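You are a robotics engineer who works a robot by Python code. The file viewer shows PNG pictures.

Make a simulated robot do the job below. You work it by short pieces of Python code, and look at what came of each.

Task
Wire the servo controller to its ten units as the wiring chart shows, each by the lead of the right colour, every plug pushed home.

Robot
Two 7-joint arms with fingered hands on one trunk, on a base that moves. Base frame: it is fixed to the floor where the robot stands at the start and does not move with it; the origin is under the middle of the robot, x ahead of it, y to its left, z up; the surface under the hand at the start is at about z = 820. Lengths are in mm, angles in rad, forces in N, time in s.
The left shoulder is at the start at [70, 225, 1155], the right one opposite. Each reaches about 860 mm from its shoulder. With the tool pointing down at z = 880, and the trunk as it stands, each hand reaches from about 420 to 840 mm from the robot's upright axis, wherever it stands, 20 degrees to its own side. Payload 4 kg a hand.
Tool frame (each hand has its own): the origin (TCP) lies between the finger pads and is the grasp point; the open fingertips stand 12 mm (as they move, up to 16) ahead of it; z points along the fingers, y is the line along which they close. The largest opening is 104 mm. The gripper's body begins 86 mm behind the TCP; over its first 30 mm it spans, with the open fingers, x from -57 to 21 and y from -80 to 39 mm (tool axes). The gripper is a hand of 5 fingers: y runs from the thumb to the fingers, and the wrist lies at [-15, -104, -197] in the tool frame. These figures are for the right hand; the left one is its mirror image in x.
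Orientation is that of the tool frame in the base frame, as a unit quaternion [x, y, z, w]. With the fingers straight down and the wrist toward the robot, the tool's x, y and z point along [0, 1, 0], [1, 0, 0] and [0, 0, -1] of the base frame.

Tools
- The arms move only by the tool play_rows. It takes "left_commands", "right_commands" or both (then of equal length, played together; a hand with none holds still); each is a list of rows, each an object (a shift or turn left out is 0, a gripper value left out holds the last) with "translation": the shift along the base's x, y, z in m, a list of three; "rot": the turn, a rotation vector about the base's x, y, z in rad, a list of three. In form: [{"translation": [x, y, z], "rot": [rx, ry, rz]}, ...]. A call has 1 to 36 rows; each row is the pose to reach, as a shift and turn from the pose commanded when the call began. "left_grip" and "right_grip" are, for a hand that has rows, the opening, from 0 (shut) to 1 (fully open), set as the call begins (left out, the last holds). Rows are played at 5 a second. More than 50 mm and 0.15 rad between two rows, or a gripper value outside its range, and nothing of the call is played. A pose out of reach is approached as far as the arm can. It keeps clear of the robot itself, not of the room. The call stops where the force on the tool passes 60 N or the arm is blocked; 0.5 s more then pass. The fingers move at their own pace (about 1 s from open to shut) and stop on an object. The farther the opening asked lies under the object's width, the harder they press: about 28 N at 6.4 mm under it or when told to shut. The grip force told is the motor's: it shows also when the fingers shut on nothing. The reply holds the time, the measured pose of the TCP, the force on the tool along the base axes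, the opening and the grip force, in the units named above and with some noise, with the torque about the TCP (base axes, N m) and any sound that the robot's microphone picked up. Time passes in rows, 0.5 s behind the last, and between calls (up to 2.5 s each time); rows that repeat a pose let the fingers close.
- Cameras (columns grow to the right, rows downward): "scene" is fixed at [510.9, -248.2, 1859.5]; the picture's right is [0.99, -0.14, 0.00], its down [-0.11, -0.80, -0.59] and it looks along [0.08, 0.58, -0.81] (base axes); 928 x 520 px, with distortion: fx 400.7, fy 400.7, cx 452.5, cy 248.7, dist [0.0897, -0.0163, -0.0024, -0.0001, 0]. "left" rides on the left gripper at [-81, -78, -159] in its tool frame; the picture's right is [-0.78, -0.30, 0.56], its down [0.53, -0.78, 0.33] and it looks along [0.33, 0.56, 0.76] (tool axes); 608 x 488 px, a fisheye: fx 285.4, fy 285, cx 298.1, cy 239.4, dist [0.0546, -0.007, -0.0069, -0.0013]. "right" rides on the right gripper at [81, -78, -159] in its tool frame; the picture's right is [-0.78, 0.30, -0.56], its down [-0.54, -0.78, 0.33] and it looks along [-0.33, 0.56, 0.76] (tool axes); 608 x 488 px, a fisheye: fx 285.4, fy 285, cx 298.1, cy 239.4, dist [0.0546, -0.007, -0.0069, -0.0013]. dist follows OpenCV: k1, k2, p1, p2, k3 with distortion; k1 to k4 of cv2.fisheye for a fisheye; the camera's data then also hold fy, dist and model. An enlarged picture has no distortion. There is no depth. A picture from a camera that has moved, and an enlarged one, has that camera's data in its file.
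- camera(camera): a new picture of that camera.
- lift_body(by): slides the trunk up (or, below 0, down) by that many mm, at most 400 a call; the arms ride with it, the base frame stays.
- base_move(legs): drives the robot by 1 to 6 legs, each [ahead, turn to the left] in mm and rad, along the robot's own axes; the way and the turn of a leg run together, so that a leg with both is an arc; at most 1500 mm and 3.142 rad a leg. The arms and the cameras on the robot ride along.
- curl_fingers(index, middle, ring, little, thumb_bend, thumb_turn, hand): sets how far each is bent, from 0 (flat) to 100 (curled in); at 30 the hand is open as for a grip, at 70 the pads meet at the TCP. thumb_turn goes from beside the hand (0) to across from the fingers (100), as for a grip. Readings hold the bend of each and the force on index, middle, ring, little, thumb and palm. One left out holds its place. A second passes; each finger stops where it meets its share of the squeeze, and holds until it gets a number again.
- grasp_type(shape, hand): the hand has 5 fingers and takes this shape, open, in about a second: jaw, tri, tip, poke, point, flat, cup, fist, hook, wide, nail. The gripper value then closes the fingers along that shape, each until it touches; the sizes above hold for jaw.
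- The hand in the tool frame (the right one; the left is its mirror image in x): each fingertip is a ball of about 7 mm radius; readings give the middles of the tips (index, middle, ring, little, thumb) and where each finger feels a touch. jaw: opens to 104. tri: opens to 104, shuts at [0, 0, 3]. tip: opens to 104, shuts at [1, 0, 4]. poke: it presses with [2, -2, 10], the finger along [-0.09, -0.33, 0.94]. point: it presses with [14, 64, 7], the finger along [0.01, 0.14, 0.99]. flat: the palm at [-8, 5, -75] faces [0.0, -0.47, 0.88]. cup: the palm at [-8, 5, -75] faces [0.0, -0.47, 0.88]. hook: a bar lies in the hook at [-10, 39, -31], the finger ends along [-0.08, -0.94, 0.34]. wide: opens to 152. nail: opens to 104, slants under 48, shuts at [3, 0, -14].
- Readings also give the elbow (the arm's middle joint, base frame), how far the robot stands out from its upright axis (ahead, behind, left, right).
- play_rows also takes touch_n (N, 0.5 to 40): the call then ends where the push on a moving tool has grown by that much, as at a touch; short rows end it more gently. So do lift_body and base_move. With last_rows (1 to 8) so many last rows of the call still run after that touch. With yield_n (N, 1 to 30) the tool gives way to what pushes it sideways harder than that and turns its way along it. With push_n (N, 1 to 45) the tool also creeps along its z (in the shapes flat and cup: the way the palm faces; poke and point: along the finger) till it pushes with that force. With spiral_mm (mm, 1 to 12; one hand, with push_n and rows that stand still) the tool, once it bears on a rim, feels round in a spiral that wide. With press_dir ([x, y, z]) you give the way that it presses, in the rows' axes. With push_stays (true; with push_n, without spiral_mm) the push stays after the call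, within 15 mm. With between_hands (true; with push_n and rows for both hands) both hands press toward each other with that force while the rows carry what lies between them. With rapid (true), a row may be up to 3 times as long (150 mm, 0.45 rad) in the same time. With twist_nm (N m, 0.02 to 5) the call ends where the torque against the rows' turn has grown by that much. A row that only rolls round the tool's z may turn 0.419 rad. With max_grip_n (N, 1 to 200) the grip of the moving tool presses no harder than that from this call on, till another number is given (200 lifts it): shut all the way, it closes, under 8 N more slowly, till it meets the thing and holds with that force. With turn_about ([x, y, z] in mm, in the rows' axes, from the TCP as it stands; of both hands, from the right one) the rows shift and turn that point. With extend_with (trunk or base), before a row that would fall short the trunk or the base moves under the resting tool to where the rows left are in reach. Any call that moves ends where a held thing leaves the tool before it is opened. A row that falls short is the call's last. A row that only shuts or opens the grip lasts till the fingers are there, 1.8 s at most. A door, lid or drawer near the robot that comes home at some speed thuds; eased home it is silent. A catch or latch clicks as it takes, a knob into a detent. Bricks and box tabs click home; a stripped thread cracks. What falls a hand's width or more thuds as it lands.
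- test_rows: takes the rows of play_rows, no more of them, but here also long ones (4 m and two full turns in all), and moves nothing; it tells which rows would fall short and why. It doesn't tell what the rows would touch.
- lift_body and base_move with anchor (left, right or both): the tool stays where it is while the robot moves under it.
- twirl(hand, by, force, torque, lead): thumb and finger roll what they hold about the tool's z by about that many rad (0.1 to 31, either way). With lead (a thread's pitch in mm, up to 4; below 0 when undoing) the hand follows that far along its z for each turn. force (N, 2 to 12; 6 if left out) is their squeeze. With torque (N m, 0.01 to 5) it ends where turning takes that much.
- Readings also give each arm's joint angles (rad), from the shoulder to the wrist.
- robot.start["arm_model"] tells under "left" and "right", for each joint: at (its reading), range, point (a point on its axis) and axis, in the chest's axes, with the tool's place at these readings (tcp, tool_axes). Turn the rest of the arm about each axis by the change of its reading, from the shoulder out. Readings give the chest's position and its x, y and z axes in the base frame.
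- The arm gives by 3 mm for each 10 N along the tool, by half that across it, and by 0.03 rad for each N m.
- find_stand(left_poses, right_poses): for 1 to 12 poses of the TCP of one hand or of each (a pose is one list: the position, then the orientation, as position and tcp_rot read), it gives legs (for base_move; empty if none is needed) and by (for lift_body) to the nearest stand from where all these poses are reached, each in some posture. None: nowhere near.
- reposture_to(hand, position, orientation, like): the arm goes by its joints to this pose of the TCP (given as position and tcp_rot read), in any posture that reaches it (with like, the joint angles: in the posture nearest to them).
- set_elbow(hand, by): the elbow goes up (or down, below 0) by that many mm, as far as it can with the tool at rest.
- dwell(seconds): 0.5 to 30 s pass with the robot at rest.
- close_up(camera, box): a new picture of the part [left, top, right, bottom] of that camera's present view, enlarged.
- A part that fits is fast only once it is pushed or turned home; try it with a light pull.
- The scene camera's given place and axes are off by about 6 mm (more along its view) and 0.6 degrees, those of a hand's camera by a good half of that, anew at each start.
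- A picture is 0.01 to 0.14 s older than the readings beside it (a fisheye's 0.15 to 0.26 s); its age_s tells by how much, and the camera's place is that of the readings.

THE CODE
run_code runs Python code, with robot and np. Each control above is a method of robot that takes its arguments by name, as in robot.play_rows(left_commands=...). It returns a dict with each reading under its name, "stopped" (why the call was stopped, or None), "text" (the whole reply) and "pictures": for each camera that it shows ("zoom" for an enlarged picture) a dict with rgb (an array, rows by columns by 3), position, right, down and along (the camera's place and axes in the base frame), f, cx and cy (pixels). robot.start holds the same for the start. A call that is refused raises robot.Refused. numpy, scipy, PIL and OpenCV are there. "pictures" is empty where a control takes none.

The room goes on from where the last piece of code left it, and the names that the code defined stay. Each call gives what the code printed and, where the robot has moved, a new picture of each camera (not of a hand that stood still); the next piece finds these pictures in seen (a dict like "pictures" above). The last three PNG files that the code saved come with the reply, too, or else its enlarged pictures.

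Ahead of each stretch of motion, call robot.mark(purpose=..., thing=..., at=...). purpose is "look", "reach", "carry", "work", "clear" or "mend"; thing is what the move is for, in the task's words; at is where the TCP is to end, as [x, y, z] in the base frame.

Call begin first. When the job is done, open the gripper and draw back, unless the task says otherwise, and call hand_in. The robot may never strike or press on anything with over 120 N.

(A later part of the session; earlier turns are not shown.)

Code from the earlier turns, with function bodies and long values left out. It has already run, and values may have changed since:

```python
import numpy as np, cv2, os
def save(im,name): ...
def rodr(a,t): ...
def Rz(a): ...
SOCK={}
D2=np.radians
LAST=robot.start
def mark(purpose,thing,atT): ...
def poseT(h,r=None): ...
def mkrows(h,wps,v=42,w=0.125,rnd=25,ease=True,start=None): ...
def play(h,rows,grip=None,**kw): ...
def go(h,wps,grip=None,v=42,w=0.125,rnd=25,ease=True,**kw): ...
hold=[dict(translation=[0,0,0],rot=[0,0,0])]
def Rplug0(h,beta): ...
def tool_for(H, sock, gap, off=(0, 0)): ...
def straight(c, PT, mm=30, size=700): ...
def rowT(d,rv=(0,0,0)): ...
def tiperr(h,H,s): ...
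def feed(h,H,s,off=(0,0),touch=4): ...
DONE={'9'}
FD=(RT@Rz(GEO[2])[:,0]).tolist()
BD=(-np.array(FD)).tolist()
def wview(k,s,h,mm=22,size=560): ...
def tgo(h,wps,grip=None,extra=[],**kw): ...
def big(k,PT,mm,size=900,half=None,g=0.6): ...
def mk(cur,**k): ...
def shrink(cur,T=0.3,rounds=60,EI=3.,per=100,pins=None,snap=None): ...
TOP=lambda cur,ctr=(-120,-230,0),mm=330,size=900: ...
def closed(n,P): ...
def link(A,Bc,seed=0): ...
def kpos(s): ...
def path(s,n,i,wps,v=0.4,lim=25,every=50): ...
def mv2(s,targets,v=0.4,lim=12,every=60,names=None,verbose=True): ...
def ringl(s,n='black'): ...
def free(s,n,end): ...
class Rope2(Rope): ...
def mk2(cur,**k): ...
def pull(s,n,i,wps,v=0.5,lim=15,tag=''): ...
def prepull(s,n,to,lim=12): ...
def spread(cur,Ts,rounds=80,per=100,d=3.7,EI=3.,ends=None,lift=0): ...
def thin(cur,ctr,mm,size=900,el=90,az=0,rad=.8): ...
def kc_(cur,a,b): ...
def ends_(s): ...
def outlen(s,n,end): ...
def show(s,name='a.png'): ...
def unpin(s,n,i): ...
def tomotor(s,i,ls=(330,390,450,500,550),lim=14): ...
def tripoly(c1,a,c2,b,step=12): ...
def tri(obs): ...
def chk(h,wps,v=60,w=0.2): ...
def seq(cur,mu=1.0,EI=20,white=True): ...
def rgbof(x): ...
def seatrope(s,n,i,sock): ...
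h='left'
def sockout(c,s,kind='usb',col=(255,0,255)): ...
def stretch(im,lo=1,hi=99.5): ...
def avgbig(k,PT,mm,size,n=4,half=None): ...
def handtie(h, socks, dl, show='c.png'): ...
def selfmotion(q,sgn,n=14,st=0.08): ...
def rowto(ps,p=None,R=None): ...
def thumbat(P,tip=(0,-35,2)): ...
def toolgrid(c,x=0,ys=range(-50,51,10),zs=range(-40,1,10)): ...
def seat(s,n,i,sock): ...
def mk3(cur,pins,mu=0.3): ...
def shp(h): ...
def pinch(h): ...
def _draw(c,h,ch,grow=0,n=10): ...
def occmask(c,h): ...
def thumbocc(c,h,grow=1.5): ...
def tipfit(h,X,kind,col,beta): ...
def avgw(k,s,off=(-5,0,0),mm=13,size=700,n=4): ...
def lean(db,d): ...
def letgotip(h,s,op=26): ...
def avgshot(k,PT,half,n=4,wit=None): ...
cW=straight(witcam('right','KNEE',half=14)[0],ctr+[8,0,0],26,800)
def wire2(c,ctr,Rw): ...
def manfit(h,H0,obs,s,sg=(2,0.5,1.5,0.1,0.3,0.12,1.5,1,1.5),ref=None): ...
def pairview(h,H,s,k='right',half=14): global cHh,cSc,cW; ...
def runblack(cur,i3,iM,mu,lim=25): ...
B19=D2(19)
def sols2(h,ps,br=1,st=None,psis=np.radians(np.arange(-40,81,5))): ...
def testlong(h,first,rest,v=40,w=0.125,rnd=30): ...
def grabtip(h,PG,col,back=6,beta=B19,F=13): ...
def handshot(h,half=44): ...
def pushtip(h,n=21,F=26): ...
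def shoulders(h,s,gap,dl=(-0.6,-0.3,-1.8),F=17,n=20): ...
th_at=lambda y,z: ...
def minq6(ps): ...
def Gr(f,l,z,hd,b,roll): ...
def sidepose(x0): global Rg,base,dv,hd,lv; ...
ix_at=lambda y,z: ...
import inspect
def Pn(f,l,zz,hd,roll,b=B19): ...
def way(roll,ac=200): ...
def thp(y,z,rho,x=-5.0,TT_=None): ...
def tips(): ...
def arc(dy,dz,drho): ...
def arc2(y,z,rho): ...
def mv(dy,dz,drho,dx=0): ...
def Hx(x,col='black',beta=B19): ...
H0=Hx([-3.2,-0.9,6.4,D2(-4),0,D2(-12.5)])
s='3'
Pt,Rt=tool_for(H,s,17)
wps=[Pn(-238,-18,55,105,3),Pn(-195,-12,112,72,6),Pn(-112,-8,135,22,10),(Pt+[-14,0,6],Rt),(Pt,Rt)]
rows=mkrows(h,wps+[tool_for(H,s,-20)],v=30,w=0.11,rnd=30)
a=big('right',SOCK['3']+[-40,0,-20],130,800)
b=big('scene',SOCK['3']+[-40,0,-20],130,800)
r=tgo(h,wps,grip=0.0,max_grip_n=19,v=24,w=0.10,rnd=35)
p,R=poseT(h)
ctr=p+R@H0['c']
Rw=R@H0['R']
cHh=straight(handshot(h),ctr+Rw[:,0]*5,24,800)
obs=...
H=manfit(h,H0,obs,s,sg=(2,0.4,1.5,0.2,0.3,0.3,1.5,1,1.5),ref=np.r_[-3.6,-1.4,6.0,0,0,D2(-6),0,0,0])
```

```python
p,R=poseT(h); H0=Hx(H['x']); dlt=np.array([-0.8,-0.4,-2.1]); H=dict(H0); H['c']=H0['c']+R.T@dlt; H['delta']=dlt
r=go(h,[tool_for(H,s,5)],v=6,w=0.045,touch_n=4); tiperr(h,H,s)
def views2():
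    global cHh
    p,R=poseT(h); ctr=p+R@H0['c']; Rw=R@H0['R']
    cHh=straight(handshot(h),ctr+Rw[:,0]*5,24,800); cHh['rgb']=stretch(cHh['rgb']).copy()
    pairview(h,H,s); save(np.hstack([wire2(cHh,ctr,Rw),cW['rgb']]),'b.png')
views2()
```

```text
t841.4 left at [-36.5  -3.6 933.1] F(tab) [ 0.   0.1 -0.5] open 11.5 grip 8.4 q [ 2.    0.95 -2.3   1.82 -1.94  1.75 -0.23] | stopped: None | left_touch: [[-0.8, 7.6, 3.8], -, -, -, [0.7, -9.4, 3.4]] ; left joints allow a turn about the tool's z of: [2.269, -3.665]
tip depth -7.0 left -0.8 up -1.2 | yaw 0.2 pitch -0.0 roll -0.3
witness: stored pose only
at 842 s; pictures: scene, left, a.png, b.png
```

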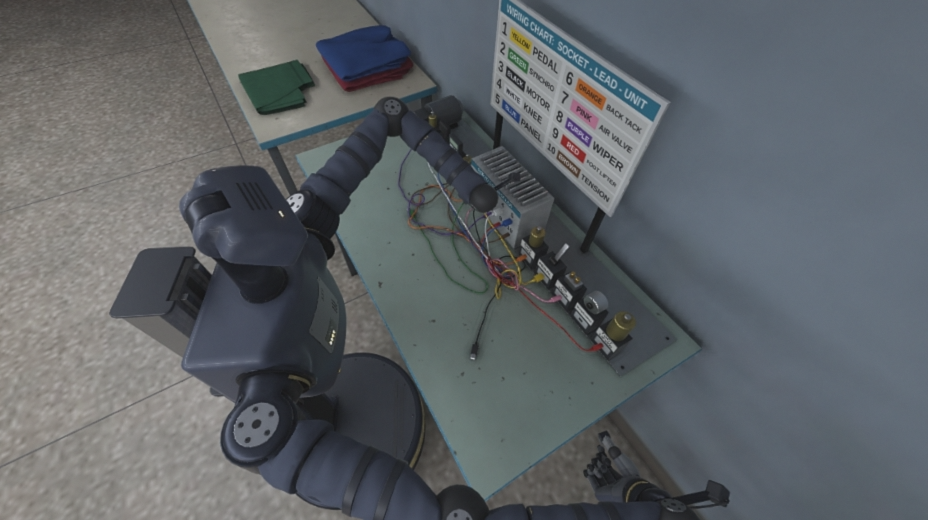

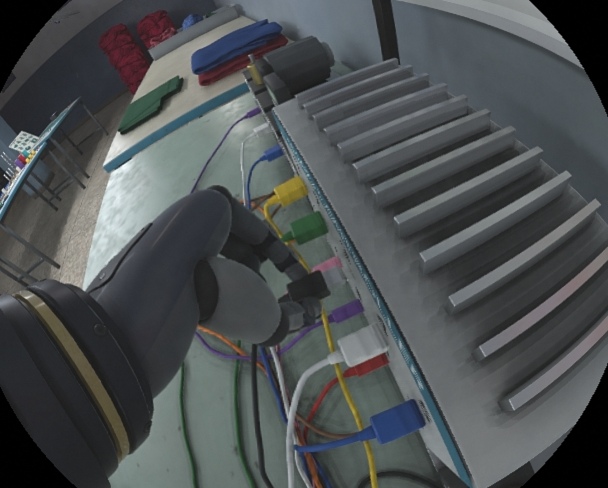

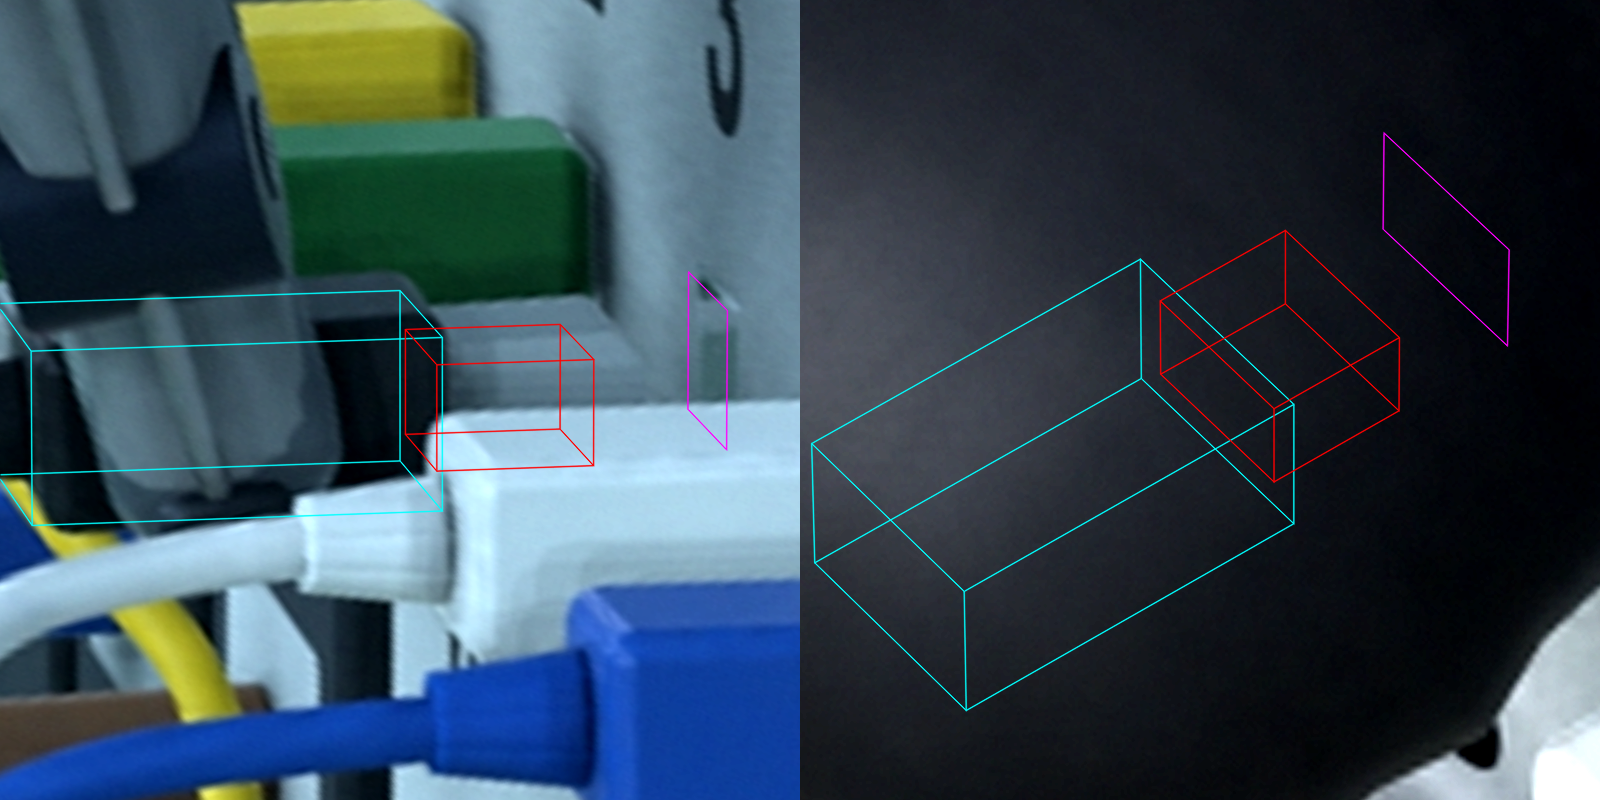

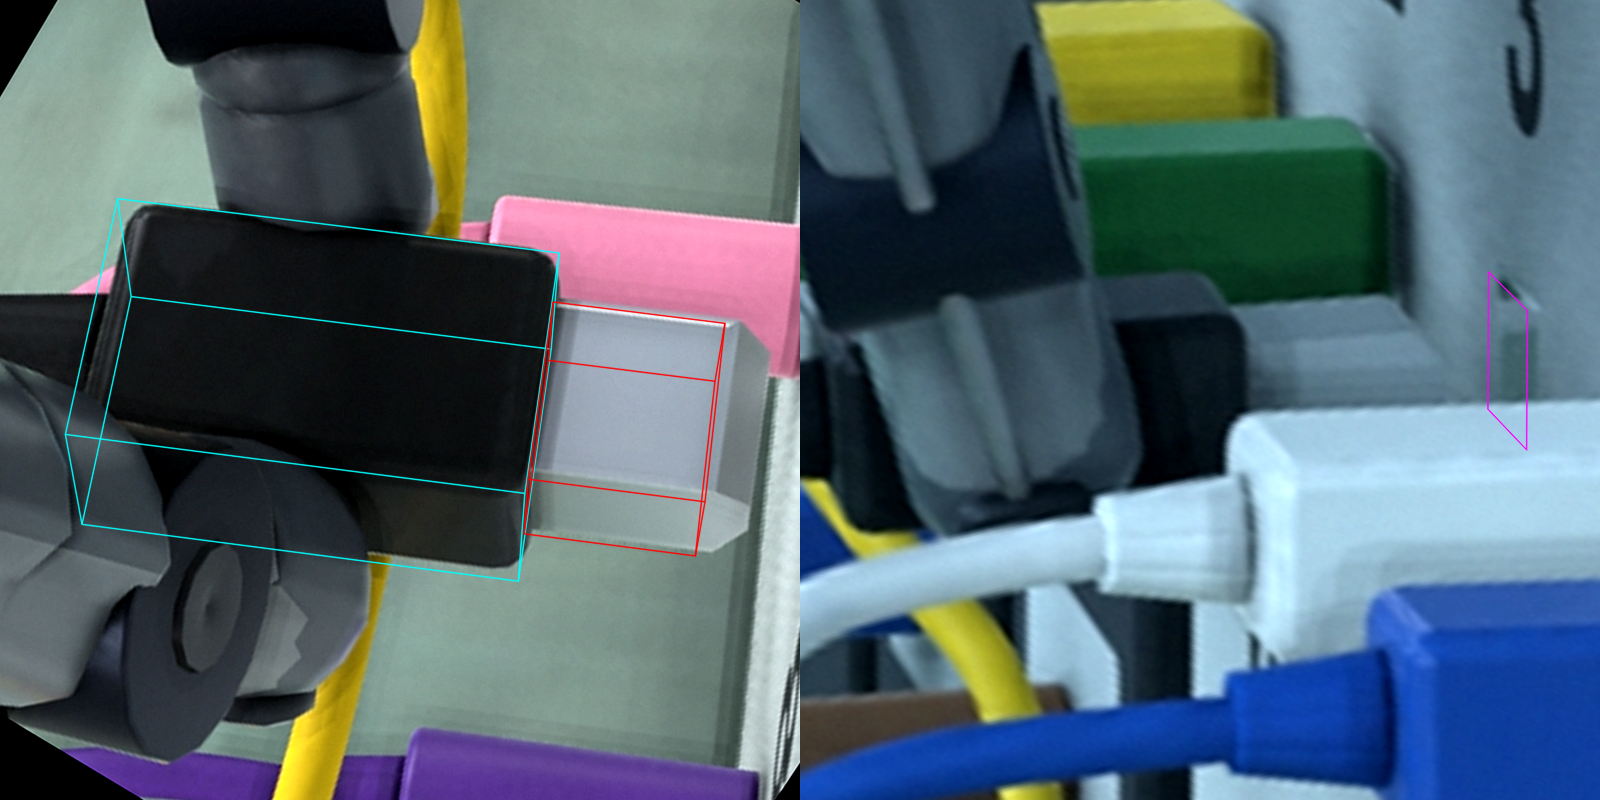

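```python
obs=[(cHh,{'b:LT':[(150,204),(530,247)],'b:RT':[(370,467),(505,487)],'b:RB':[(375,553),(505,568)],'b:Ft':[(556,275),(528,470)],'b:Rt':[(122,230),(90,385)],'s:LT':[(560,300),(735,320)],'s:RT':[(540,471),(712,493)],'s:RB':[(538,533),(705,553)]}),
     (cW,{'b:LT':[(300,275),(390,271)],'b:RT':[(320,319),(425,314)],'b:Fr':[(442,340),(442,400)],'s:LT':[(440,303),(590,295)],'s:RT':[(450,342),(620,334)]})]
H=manfit(h,H0,obs,s,sg=(2,0.4,1.5,0.2,0.3,0.3,1.5,1,1.5),ref=np.r_[H0['x'],-0.8,-0.4,-1])
dl=handtie(h,['2','4'],H['delta'])
```

```text
in hand [-3.9 -1.   6.3] ypr [ 2.2 -0.4 -4.8] delta [-0.5 -0.4 -0.8] res [ 0.1  0.  -0.1  0.2 -0.2 -0.3  0.1  0.1 -0.1 -0.   0.1  0.1 -0.2 -0.1  0.2  0.2  0.1  0.1 -0.1 -0.1  0.  -0.  -0.1 -0.2  0.1  0.1]
tip depth -6.2 left 0.1 up -0.3 | yaw 0.2 pitch 0.8 roll -0.5
2 hand delta [ 0.1  0.1 -1. ] sd [0.1 0.2 0.2]
4 hand delta [-0.5  0.3 -0.7] sd [0.  0.1 0.2]
at 842 s; pictures: a.png, c.png
```

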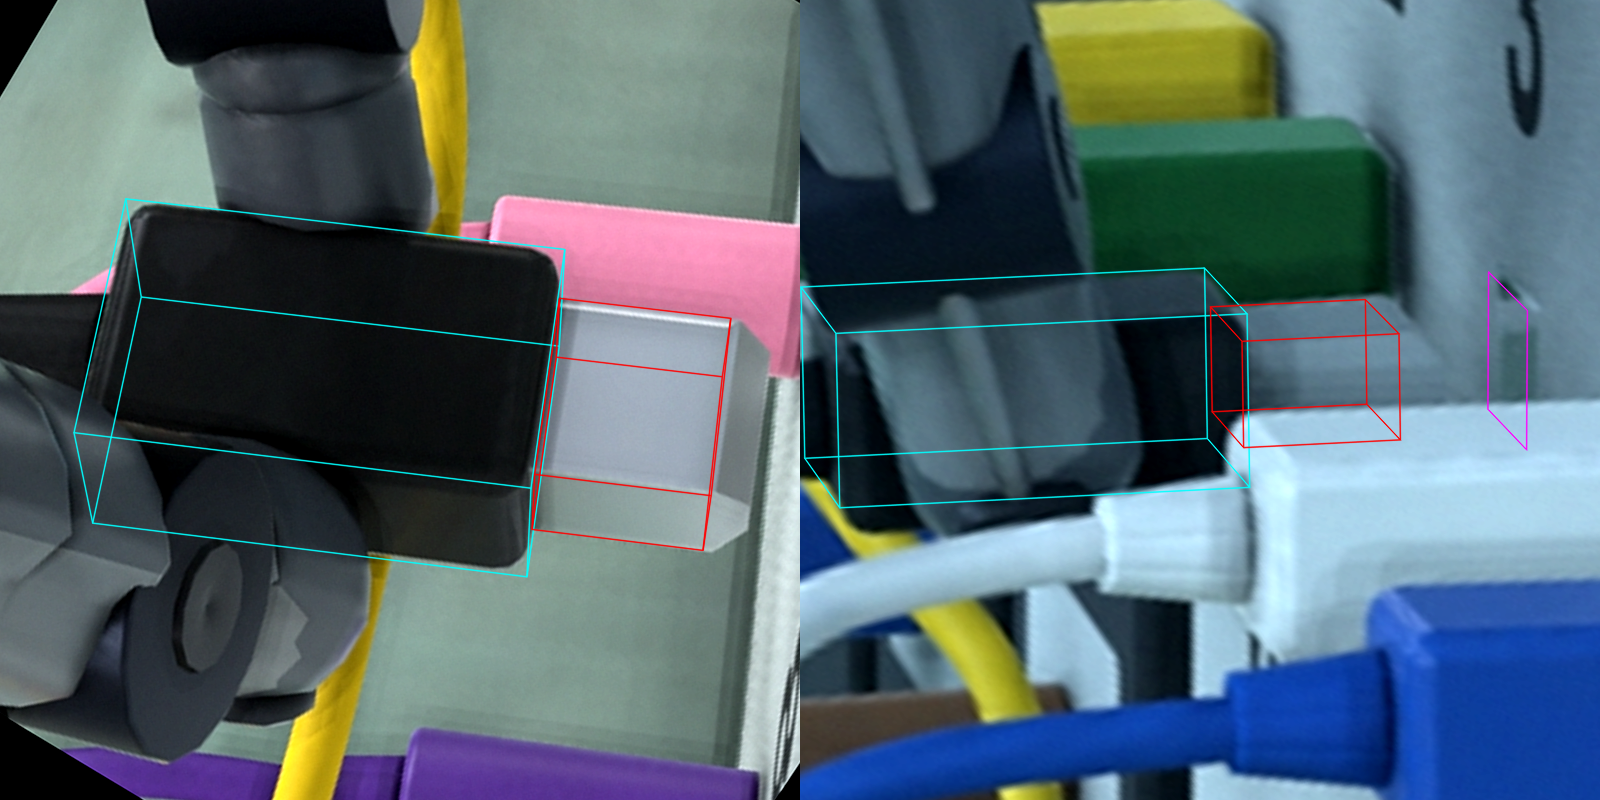

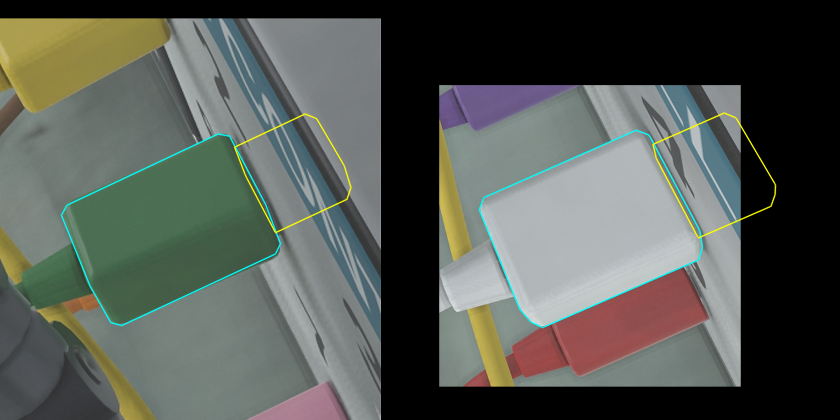

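```python
p,R=poseT(h); H['c']=H['c']+R.T@np.array([0,0.55,0])
mark('work','black plug into socket 3',tool_for(H,s,-12.3)[0])
e=feed(h,H,s,touch=3.5); print(LAST['left_fingertips'][0],LAST['left_fingertips'][4]); H0=Hx(H['x']); views2()
print(chk(h,[(poseT(h)[0]+[30,0,0],poseT(h)[1])]))
```

```text
t844.0 left at [-27.6   0.2 933.3] F(tab) [-5.4  4.6 -0.5] open 11.5 grip 16.2 q [ 1.99  0.93 -2.3   1.77 -1.93  1.74 -0.27] | stopped: stopped in row 10 (left hand): the force on the tool changed by as much as was asked; the commanded pose now lies on the row's line, as far along as the tool got | left_touch: [[-11.9, 8.3, 3.8], -, -, -, [-2.0, -7.7, 2.8]] ; left joints allow a turn about the tool's z of: [2.269, -3.665] ; stopped in row 10 (left hand): the force on the tool changed by as much as was asked; the commanded pose now lies on the row's line, as far along as the tool got
tip depth 2.2 left 4.0 up 0.2 | yaw 0.2 pitch -0.1 roll 0.1
[-12.5, 11.9, 5.1] [0.1, -12.4, 2.3]
witness: stored pose only
True
at 844 s; pictures: scene, left, a.png, b.png
```

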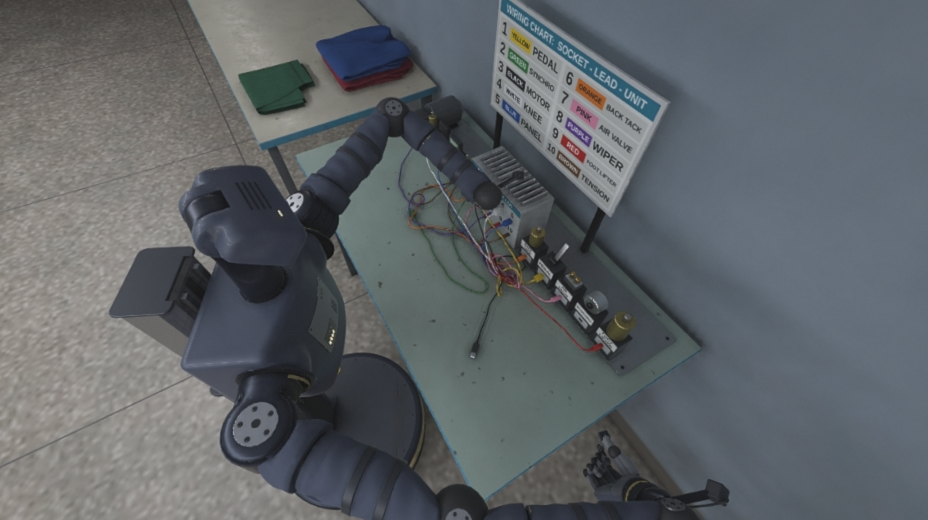

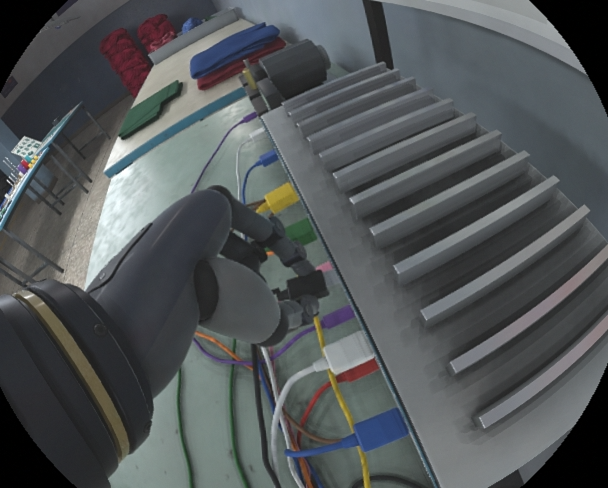

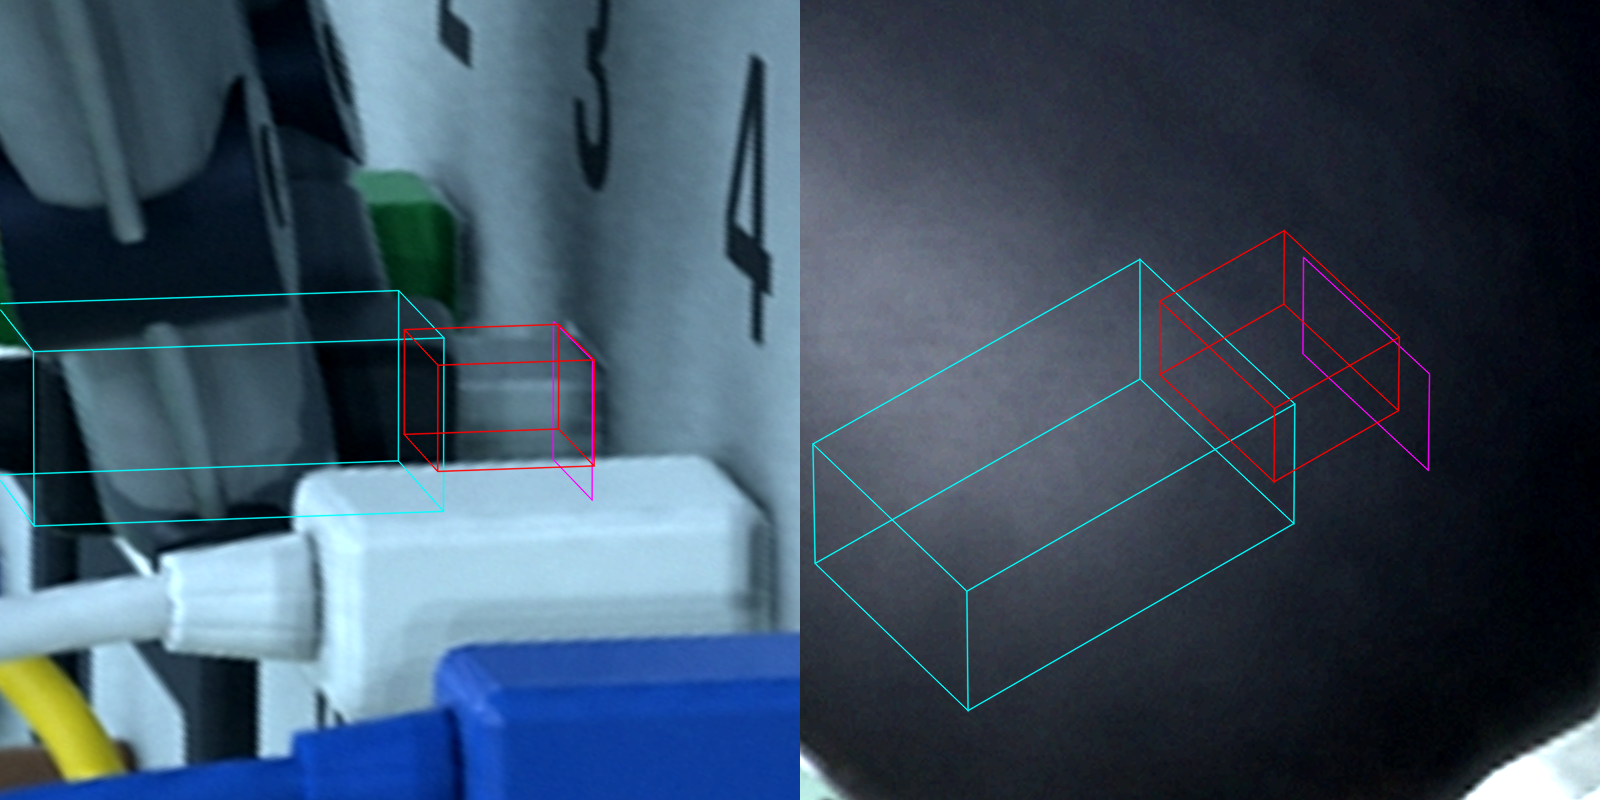

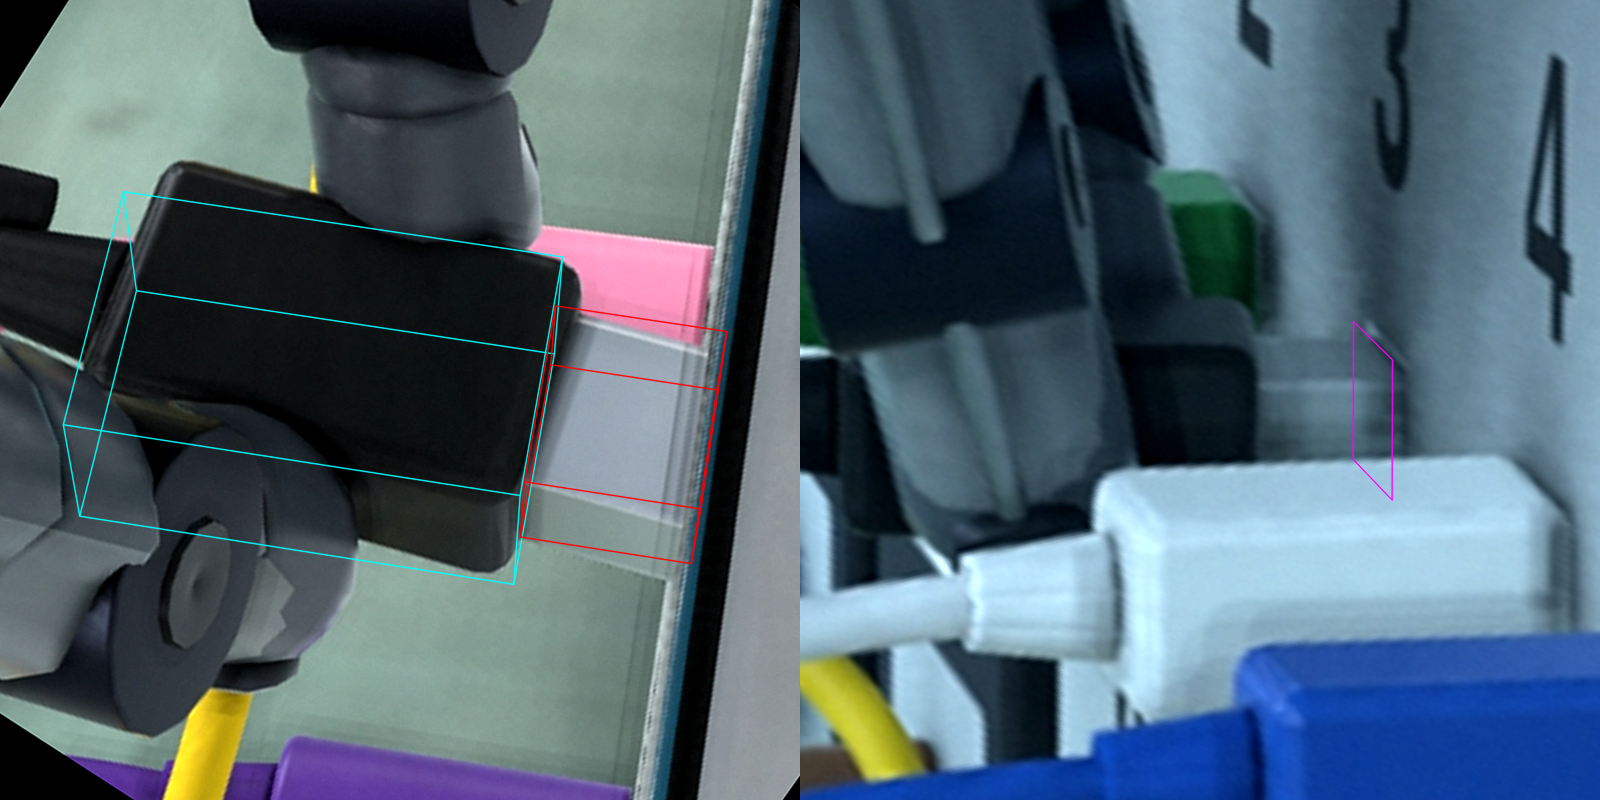

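```python
r=play(h,hold*5,grip=0.0,max_grip_n=10,push_n=4,press_dir=FD); print(r['left_fingertips'][0],r['left_fingertips'][4],r['left_finger forces']); views2()
```

```text
t845.1 left at [-23.8  -5.9 933.6] F(tab) [-3.1 -2.4  0.7] open 12.0 grip 10.2 q [ 1.99  0.92 -2.29  1.76 -1.93  1.74 -0.28] | stopped: None | left_mean force: [-1.55, -1.7, -0.17] ; left_touch: [[-1.4, 8.5, 3.9], -, -, -, [0.4, -9.3, 2.7]] ; right_mean force: [0.21, 0.07, -0.05] ; left joints allow a turn about the tool's z of: [2.269, -3.665]
[-1.3, 12.1, 3.4] [-1.2, -13.5, 3.1] [9.2, 0.0, 0.0, 0.0, 10.5, 0.1]
witness: stored pose only
at 846 s; pictures: scene, left, a.png, b.png
```

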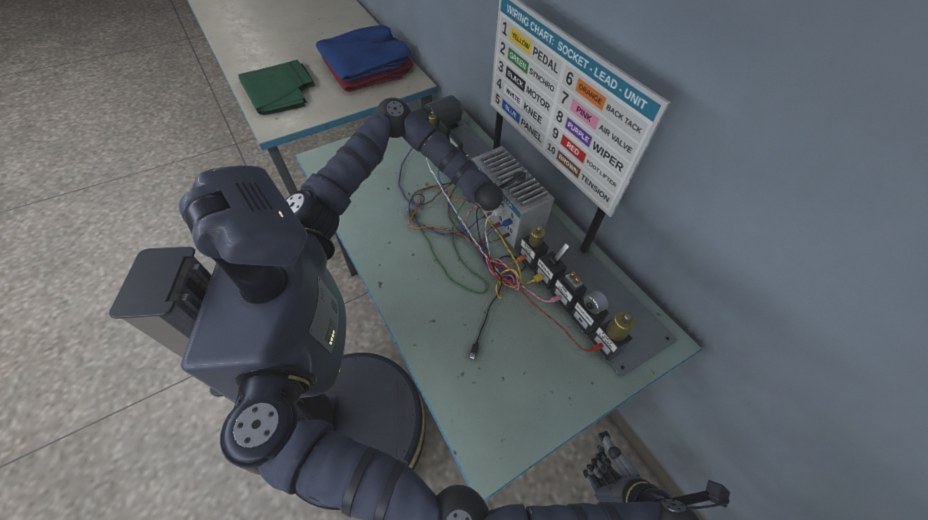

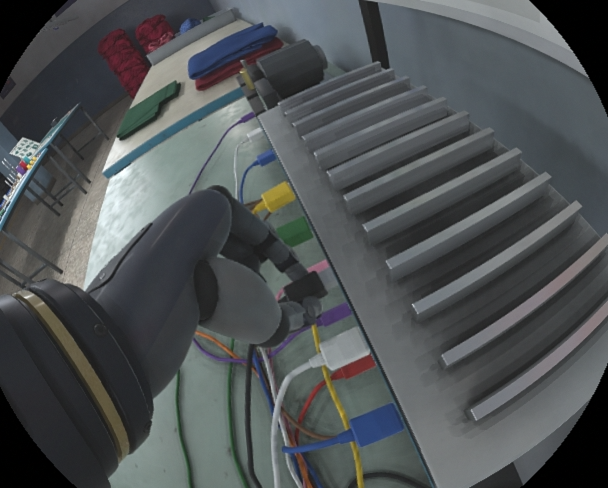

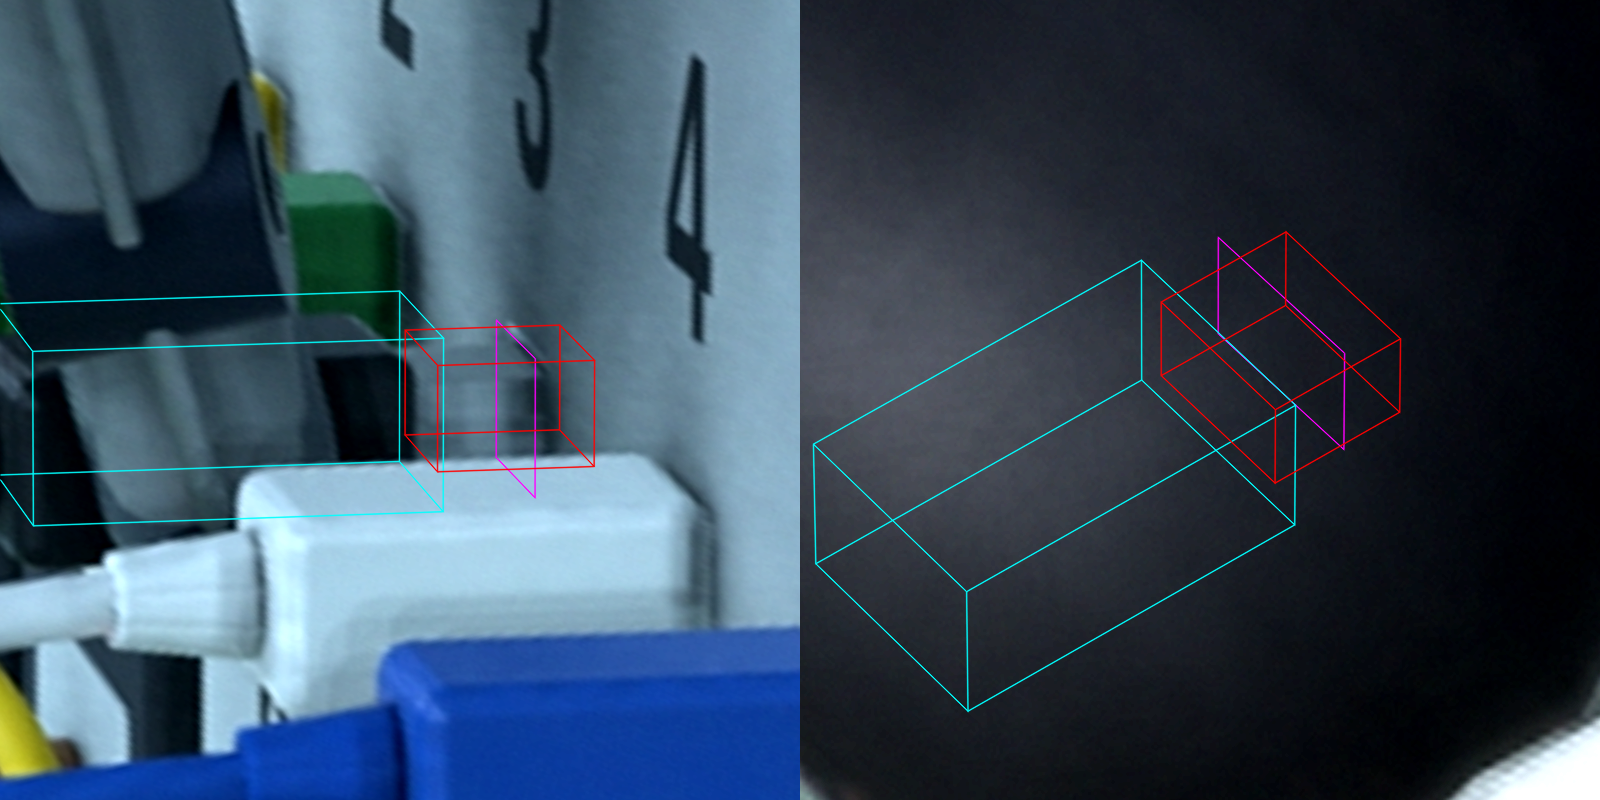

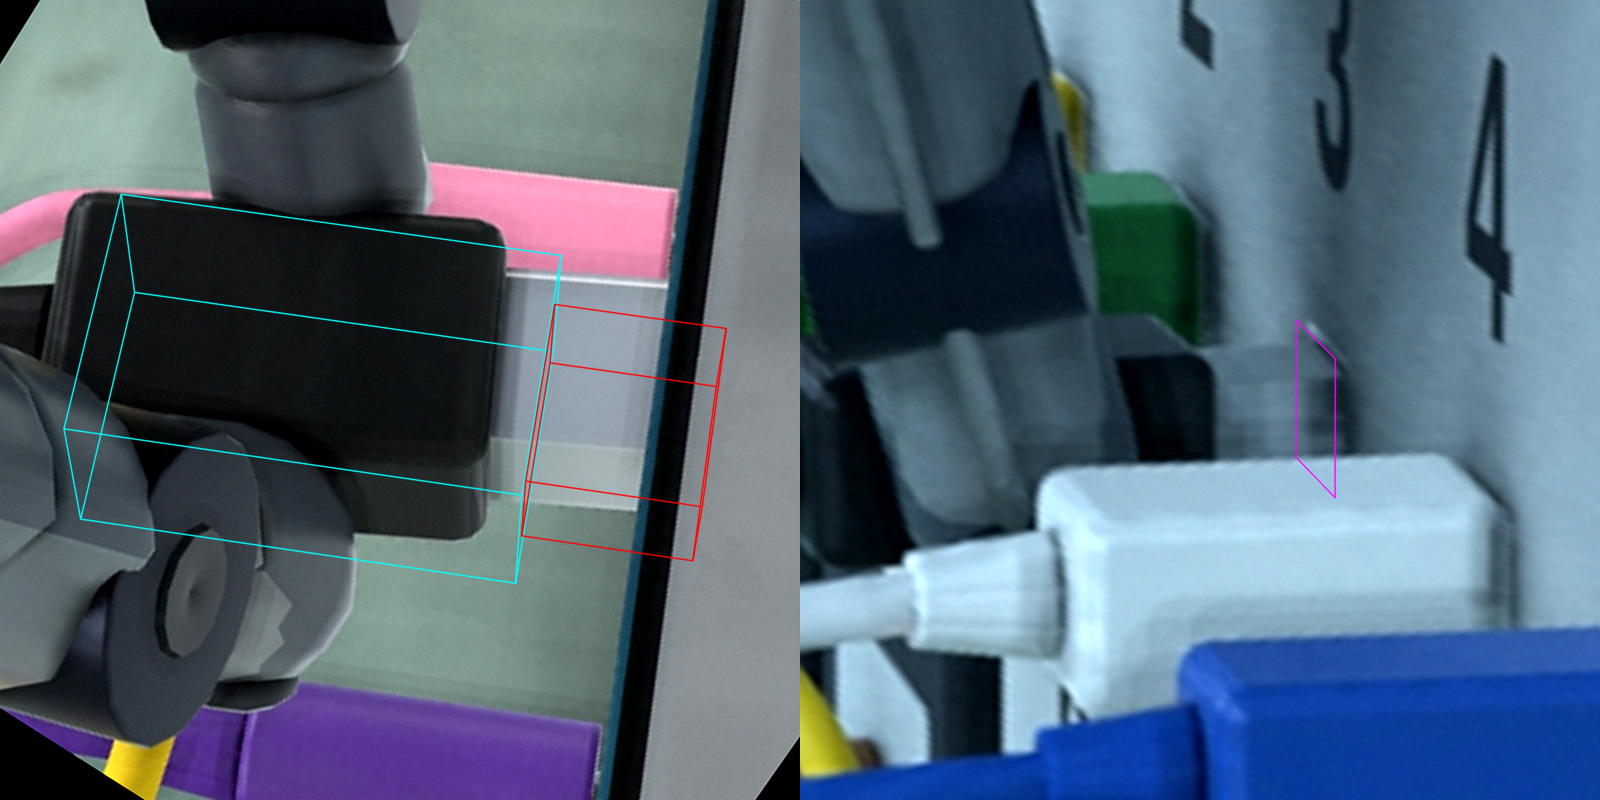

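```python
p0=poseT(h)[0]
r=play(h,[rowT([d,0.6,-0.3]) for d in [0.5,1.5,3,4.5,6,7.5,9]+[10]*6],grip=0.0,max_grip_n=17,push_n=19,press_dir=FD); print('went',(poseT(h)[0]-p0).round(1),'snap' in r['text'] or 'click' in r['text'],r['left_fingertips'][0],r['left_fingertips'][4],r['left_finger forces'])
a=wview('right',s,h,mm=26,size=700); b=straight(handshot(h),SOCK[s]+[-18,0,0],26,700); save(np.hstack([stretch(a['rgb']),stretch(b['rgb'])]),'a.png')
```

```text
t848.6 left at [-10.   -4.4 934.4] F(tab) [-16.4  -0.8   0.4] open 11.2 grip 17.0 q [ 1.97  0.9  -2.29  1.68 -1.92  1.71 -0.33] | stopped: None | left_mean force: [-14.06, -7.26, 1.06] ; left_touch: [[-0.6, 9.1, 3.9], -, -, -, [0.4, -9.3, 2.0]] ; right_mean force: [0.12, -0.13, -0.11] ; left joints allow a turn about the tool's z of: [2.269, -3.84] ; heard: snap
went [14.1  0.9  0.2] True [-1.3, 12.1, 3.4] [1.6, -13.0, 1.5] [15.7, 0.1, 0.1, 0.0, 17.5, 0.0]
witness: stored pose only
at 849 s; pictures: scene, left, a.png
```

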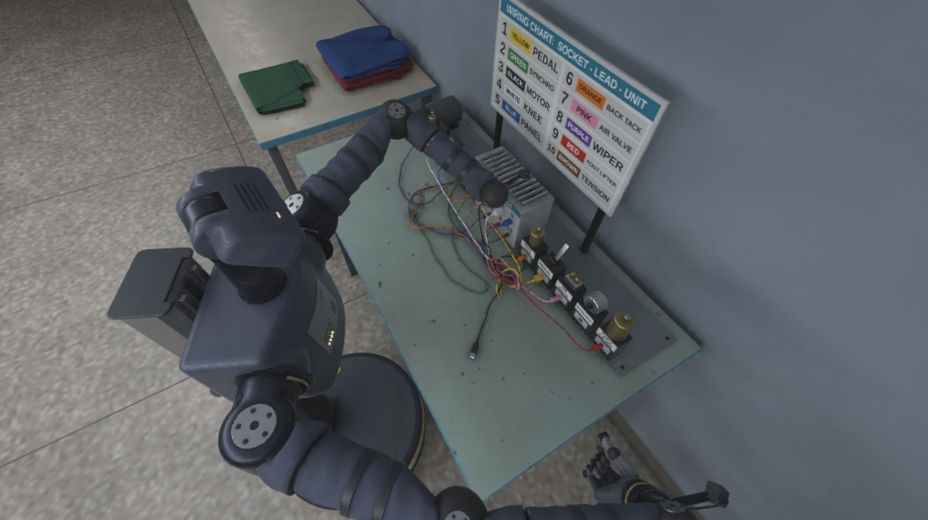

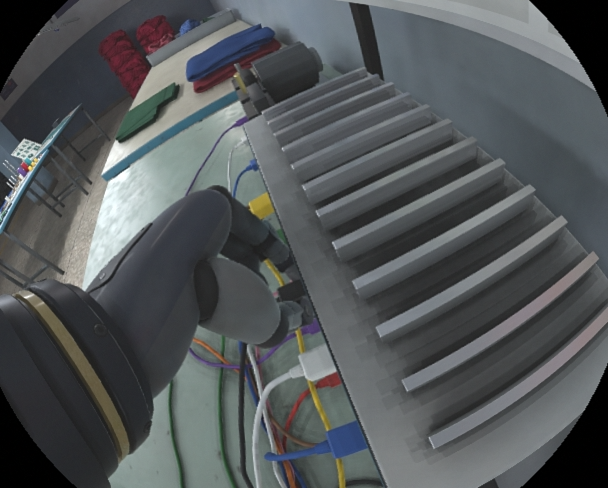

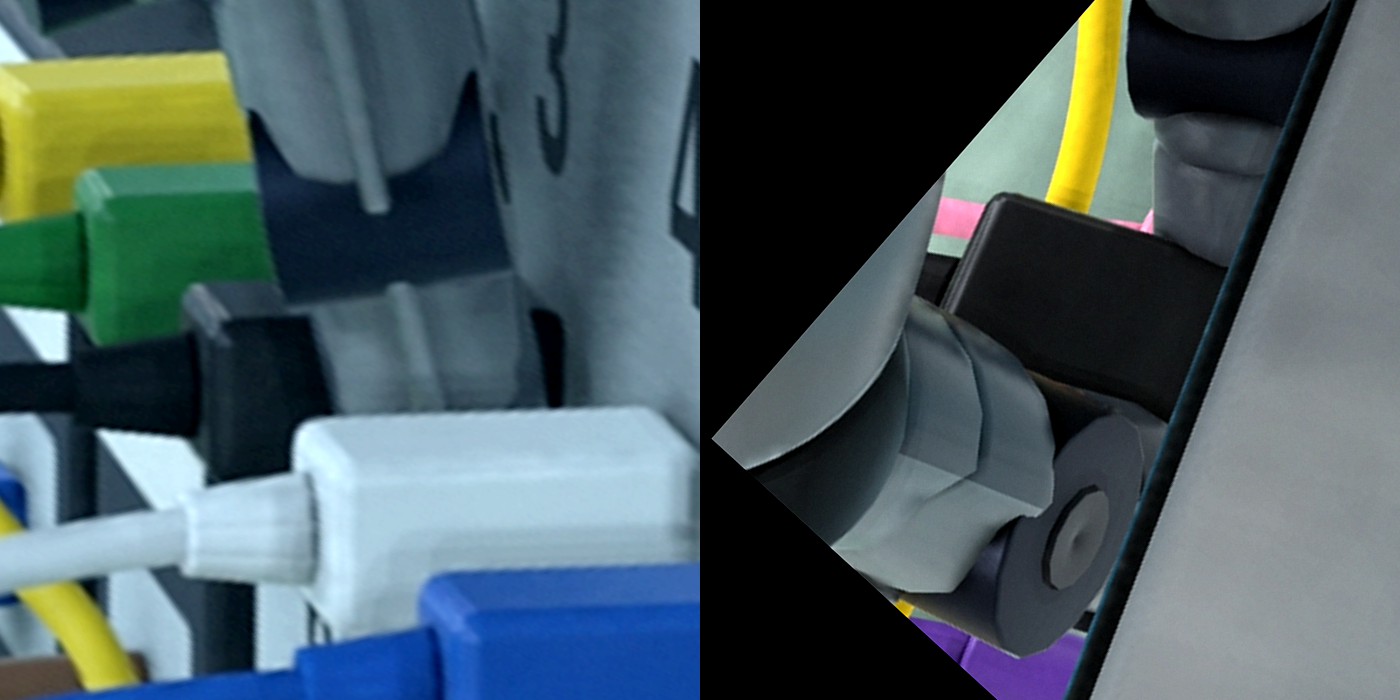

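```python
p0=poseT(h)[0]
r=play(h,[rowT([d,0,0]) for d in (-3,-6,-7.5,-8,-8,-8,-8)],grip=0.0,max_grip_n=12,push_n=3.5,press_dir=BD); print('went',(poseT(h)[0]-p0).round(1),r['left_fingertips'][0],r['left_fingertips'][4])
a=wview('right',s,h,mm=26,size=700); save(stretch(a['rgb']),'a.png')
```

```text
t850.5 left at [-16.1  -4.2 931.9] F(tab) [ 3.9 -1.6  1.7] open 9.4 grip 12.0 q [ 1.98  0.92 -2.29  1.74 -1.94  1.73 -0.3 ] | stopped: None | left_mean force: [4.25, 0.28, 0.13] ; left_touch: [[-1.0, 7.7, 4.3], -, -, -, [-4.2, -9.6, 4.5]] ; right_mean force: [-0.18, -0.01, 0.02] ; left joints allow a turn about the tool's z of: [2.269, -3.84]
went [-6.4  0.1 -2. ] [-1.3, 12.1, 3.4] [-5.0, -12.9, 2.5]
witness: stored pose only
at 850 s; pictures: scene, left, a.png
```

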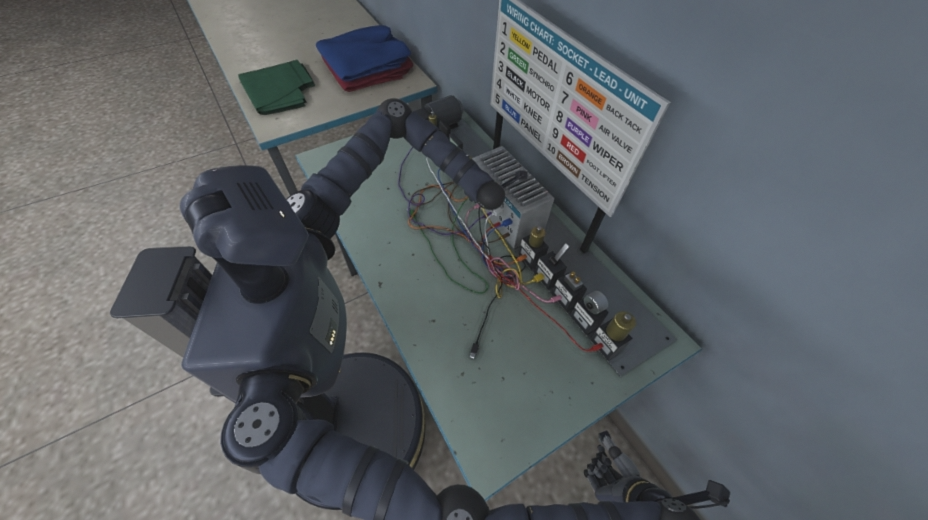

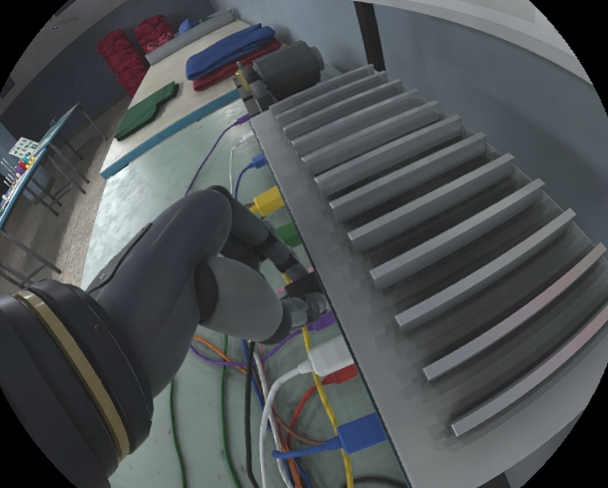

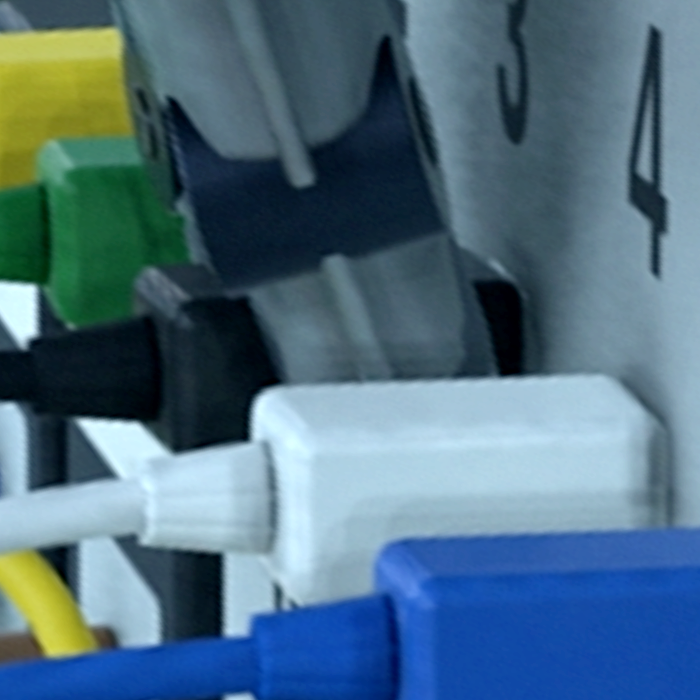

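```python
p,R=poseT(h); mark('clear','black plug in socket 3',p+[-36,8,45])
r=play(h,[rowT(d) for d in ([0.5,0,0],[0,0,0.5],[-2,0,5],[-5,0,14],[-10,0,26],[-20,3,38],[-32,6,44],[-36,8,45])],grip=26/104); DONE.add('3')
dl=handtie(h,['1','2','3','4','5'],[0,0,-1],show='a.png')
c=avgbig('right',SOCK['3']+[-14,25,0],48,1000) if 'avgbig' in globals() else None
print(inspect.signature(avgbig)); save(c['rgb'],'b.png')
```

```text
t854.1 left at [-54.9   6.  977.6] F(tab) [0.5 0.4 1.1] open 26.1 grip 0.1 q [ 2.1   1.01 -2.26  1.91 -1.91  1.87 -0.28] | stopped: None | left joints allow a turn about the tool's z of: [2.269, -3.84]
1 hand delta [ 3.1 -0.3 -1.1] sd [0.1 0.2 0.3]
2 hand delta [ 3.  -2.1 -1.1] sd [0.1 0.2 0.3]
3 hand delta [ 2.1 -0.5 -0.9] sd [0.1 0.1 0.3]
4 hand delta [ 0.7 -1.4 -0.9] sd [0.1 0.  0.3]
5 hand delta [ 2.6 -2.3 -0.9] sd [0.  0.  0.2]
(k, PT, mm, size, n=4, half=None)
at 854 s; pictures: scene, left, b.png
```

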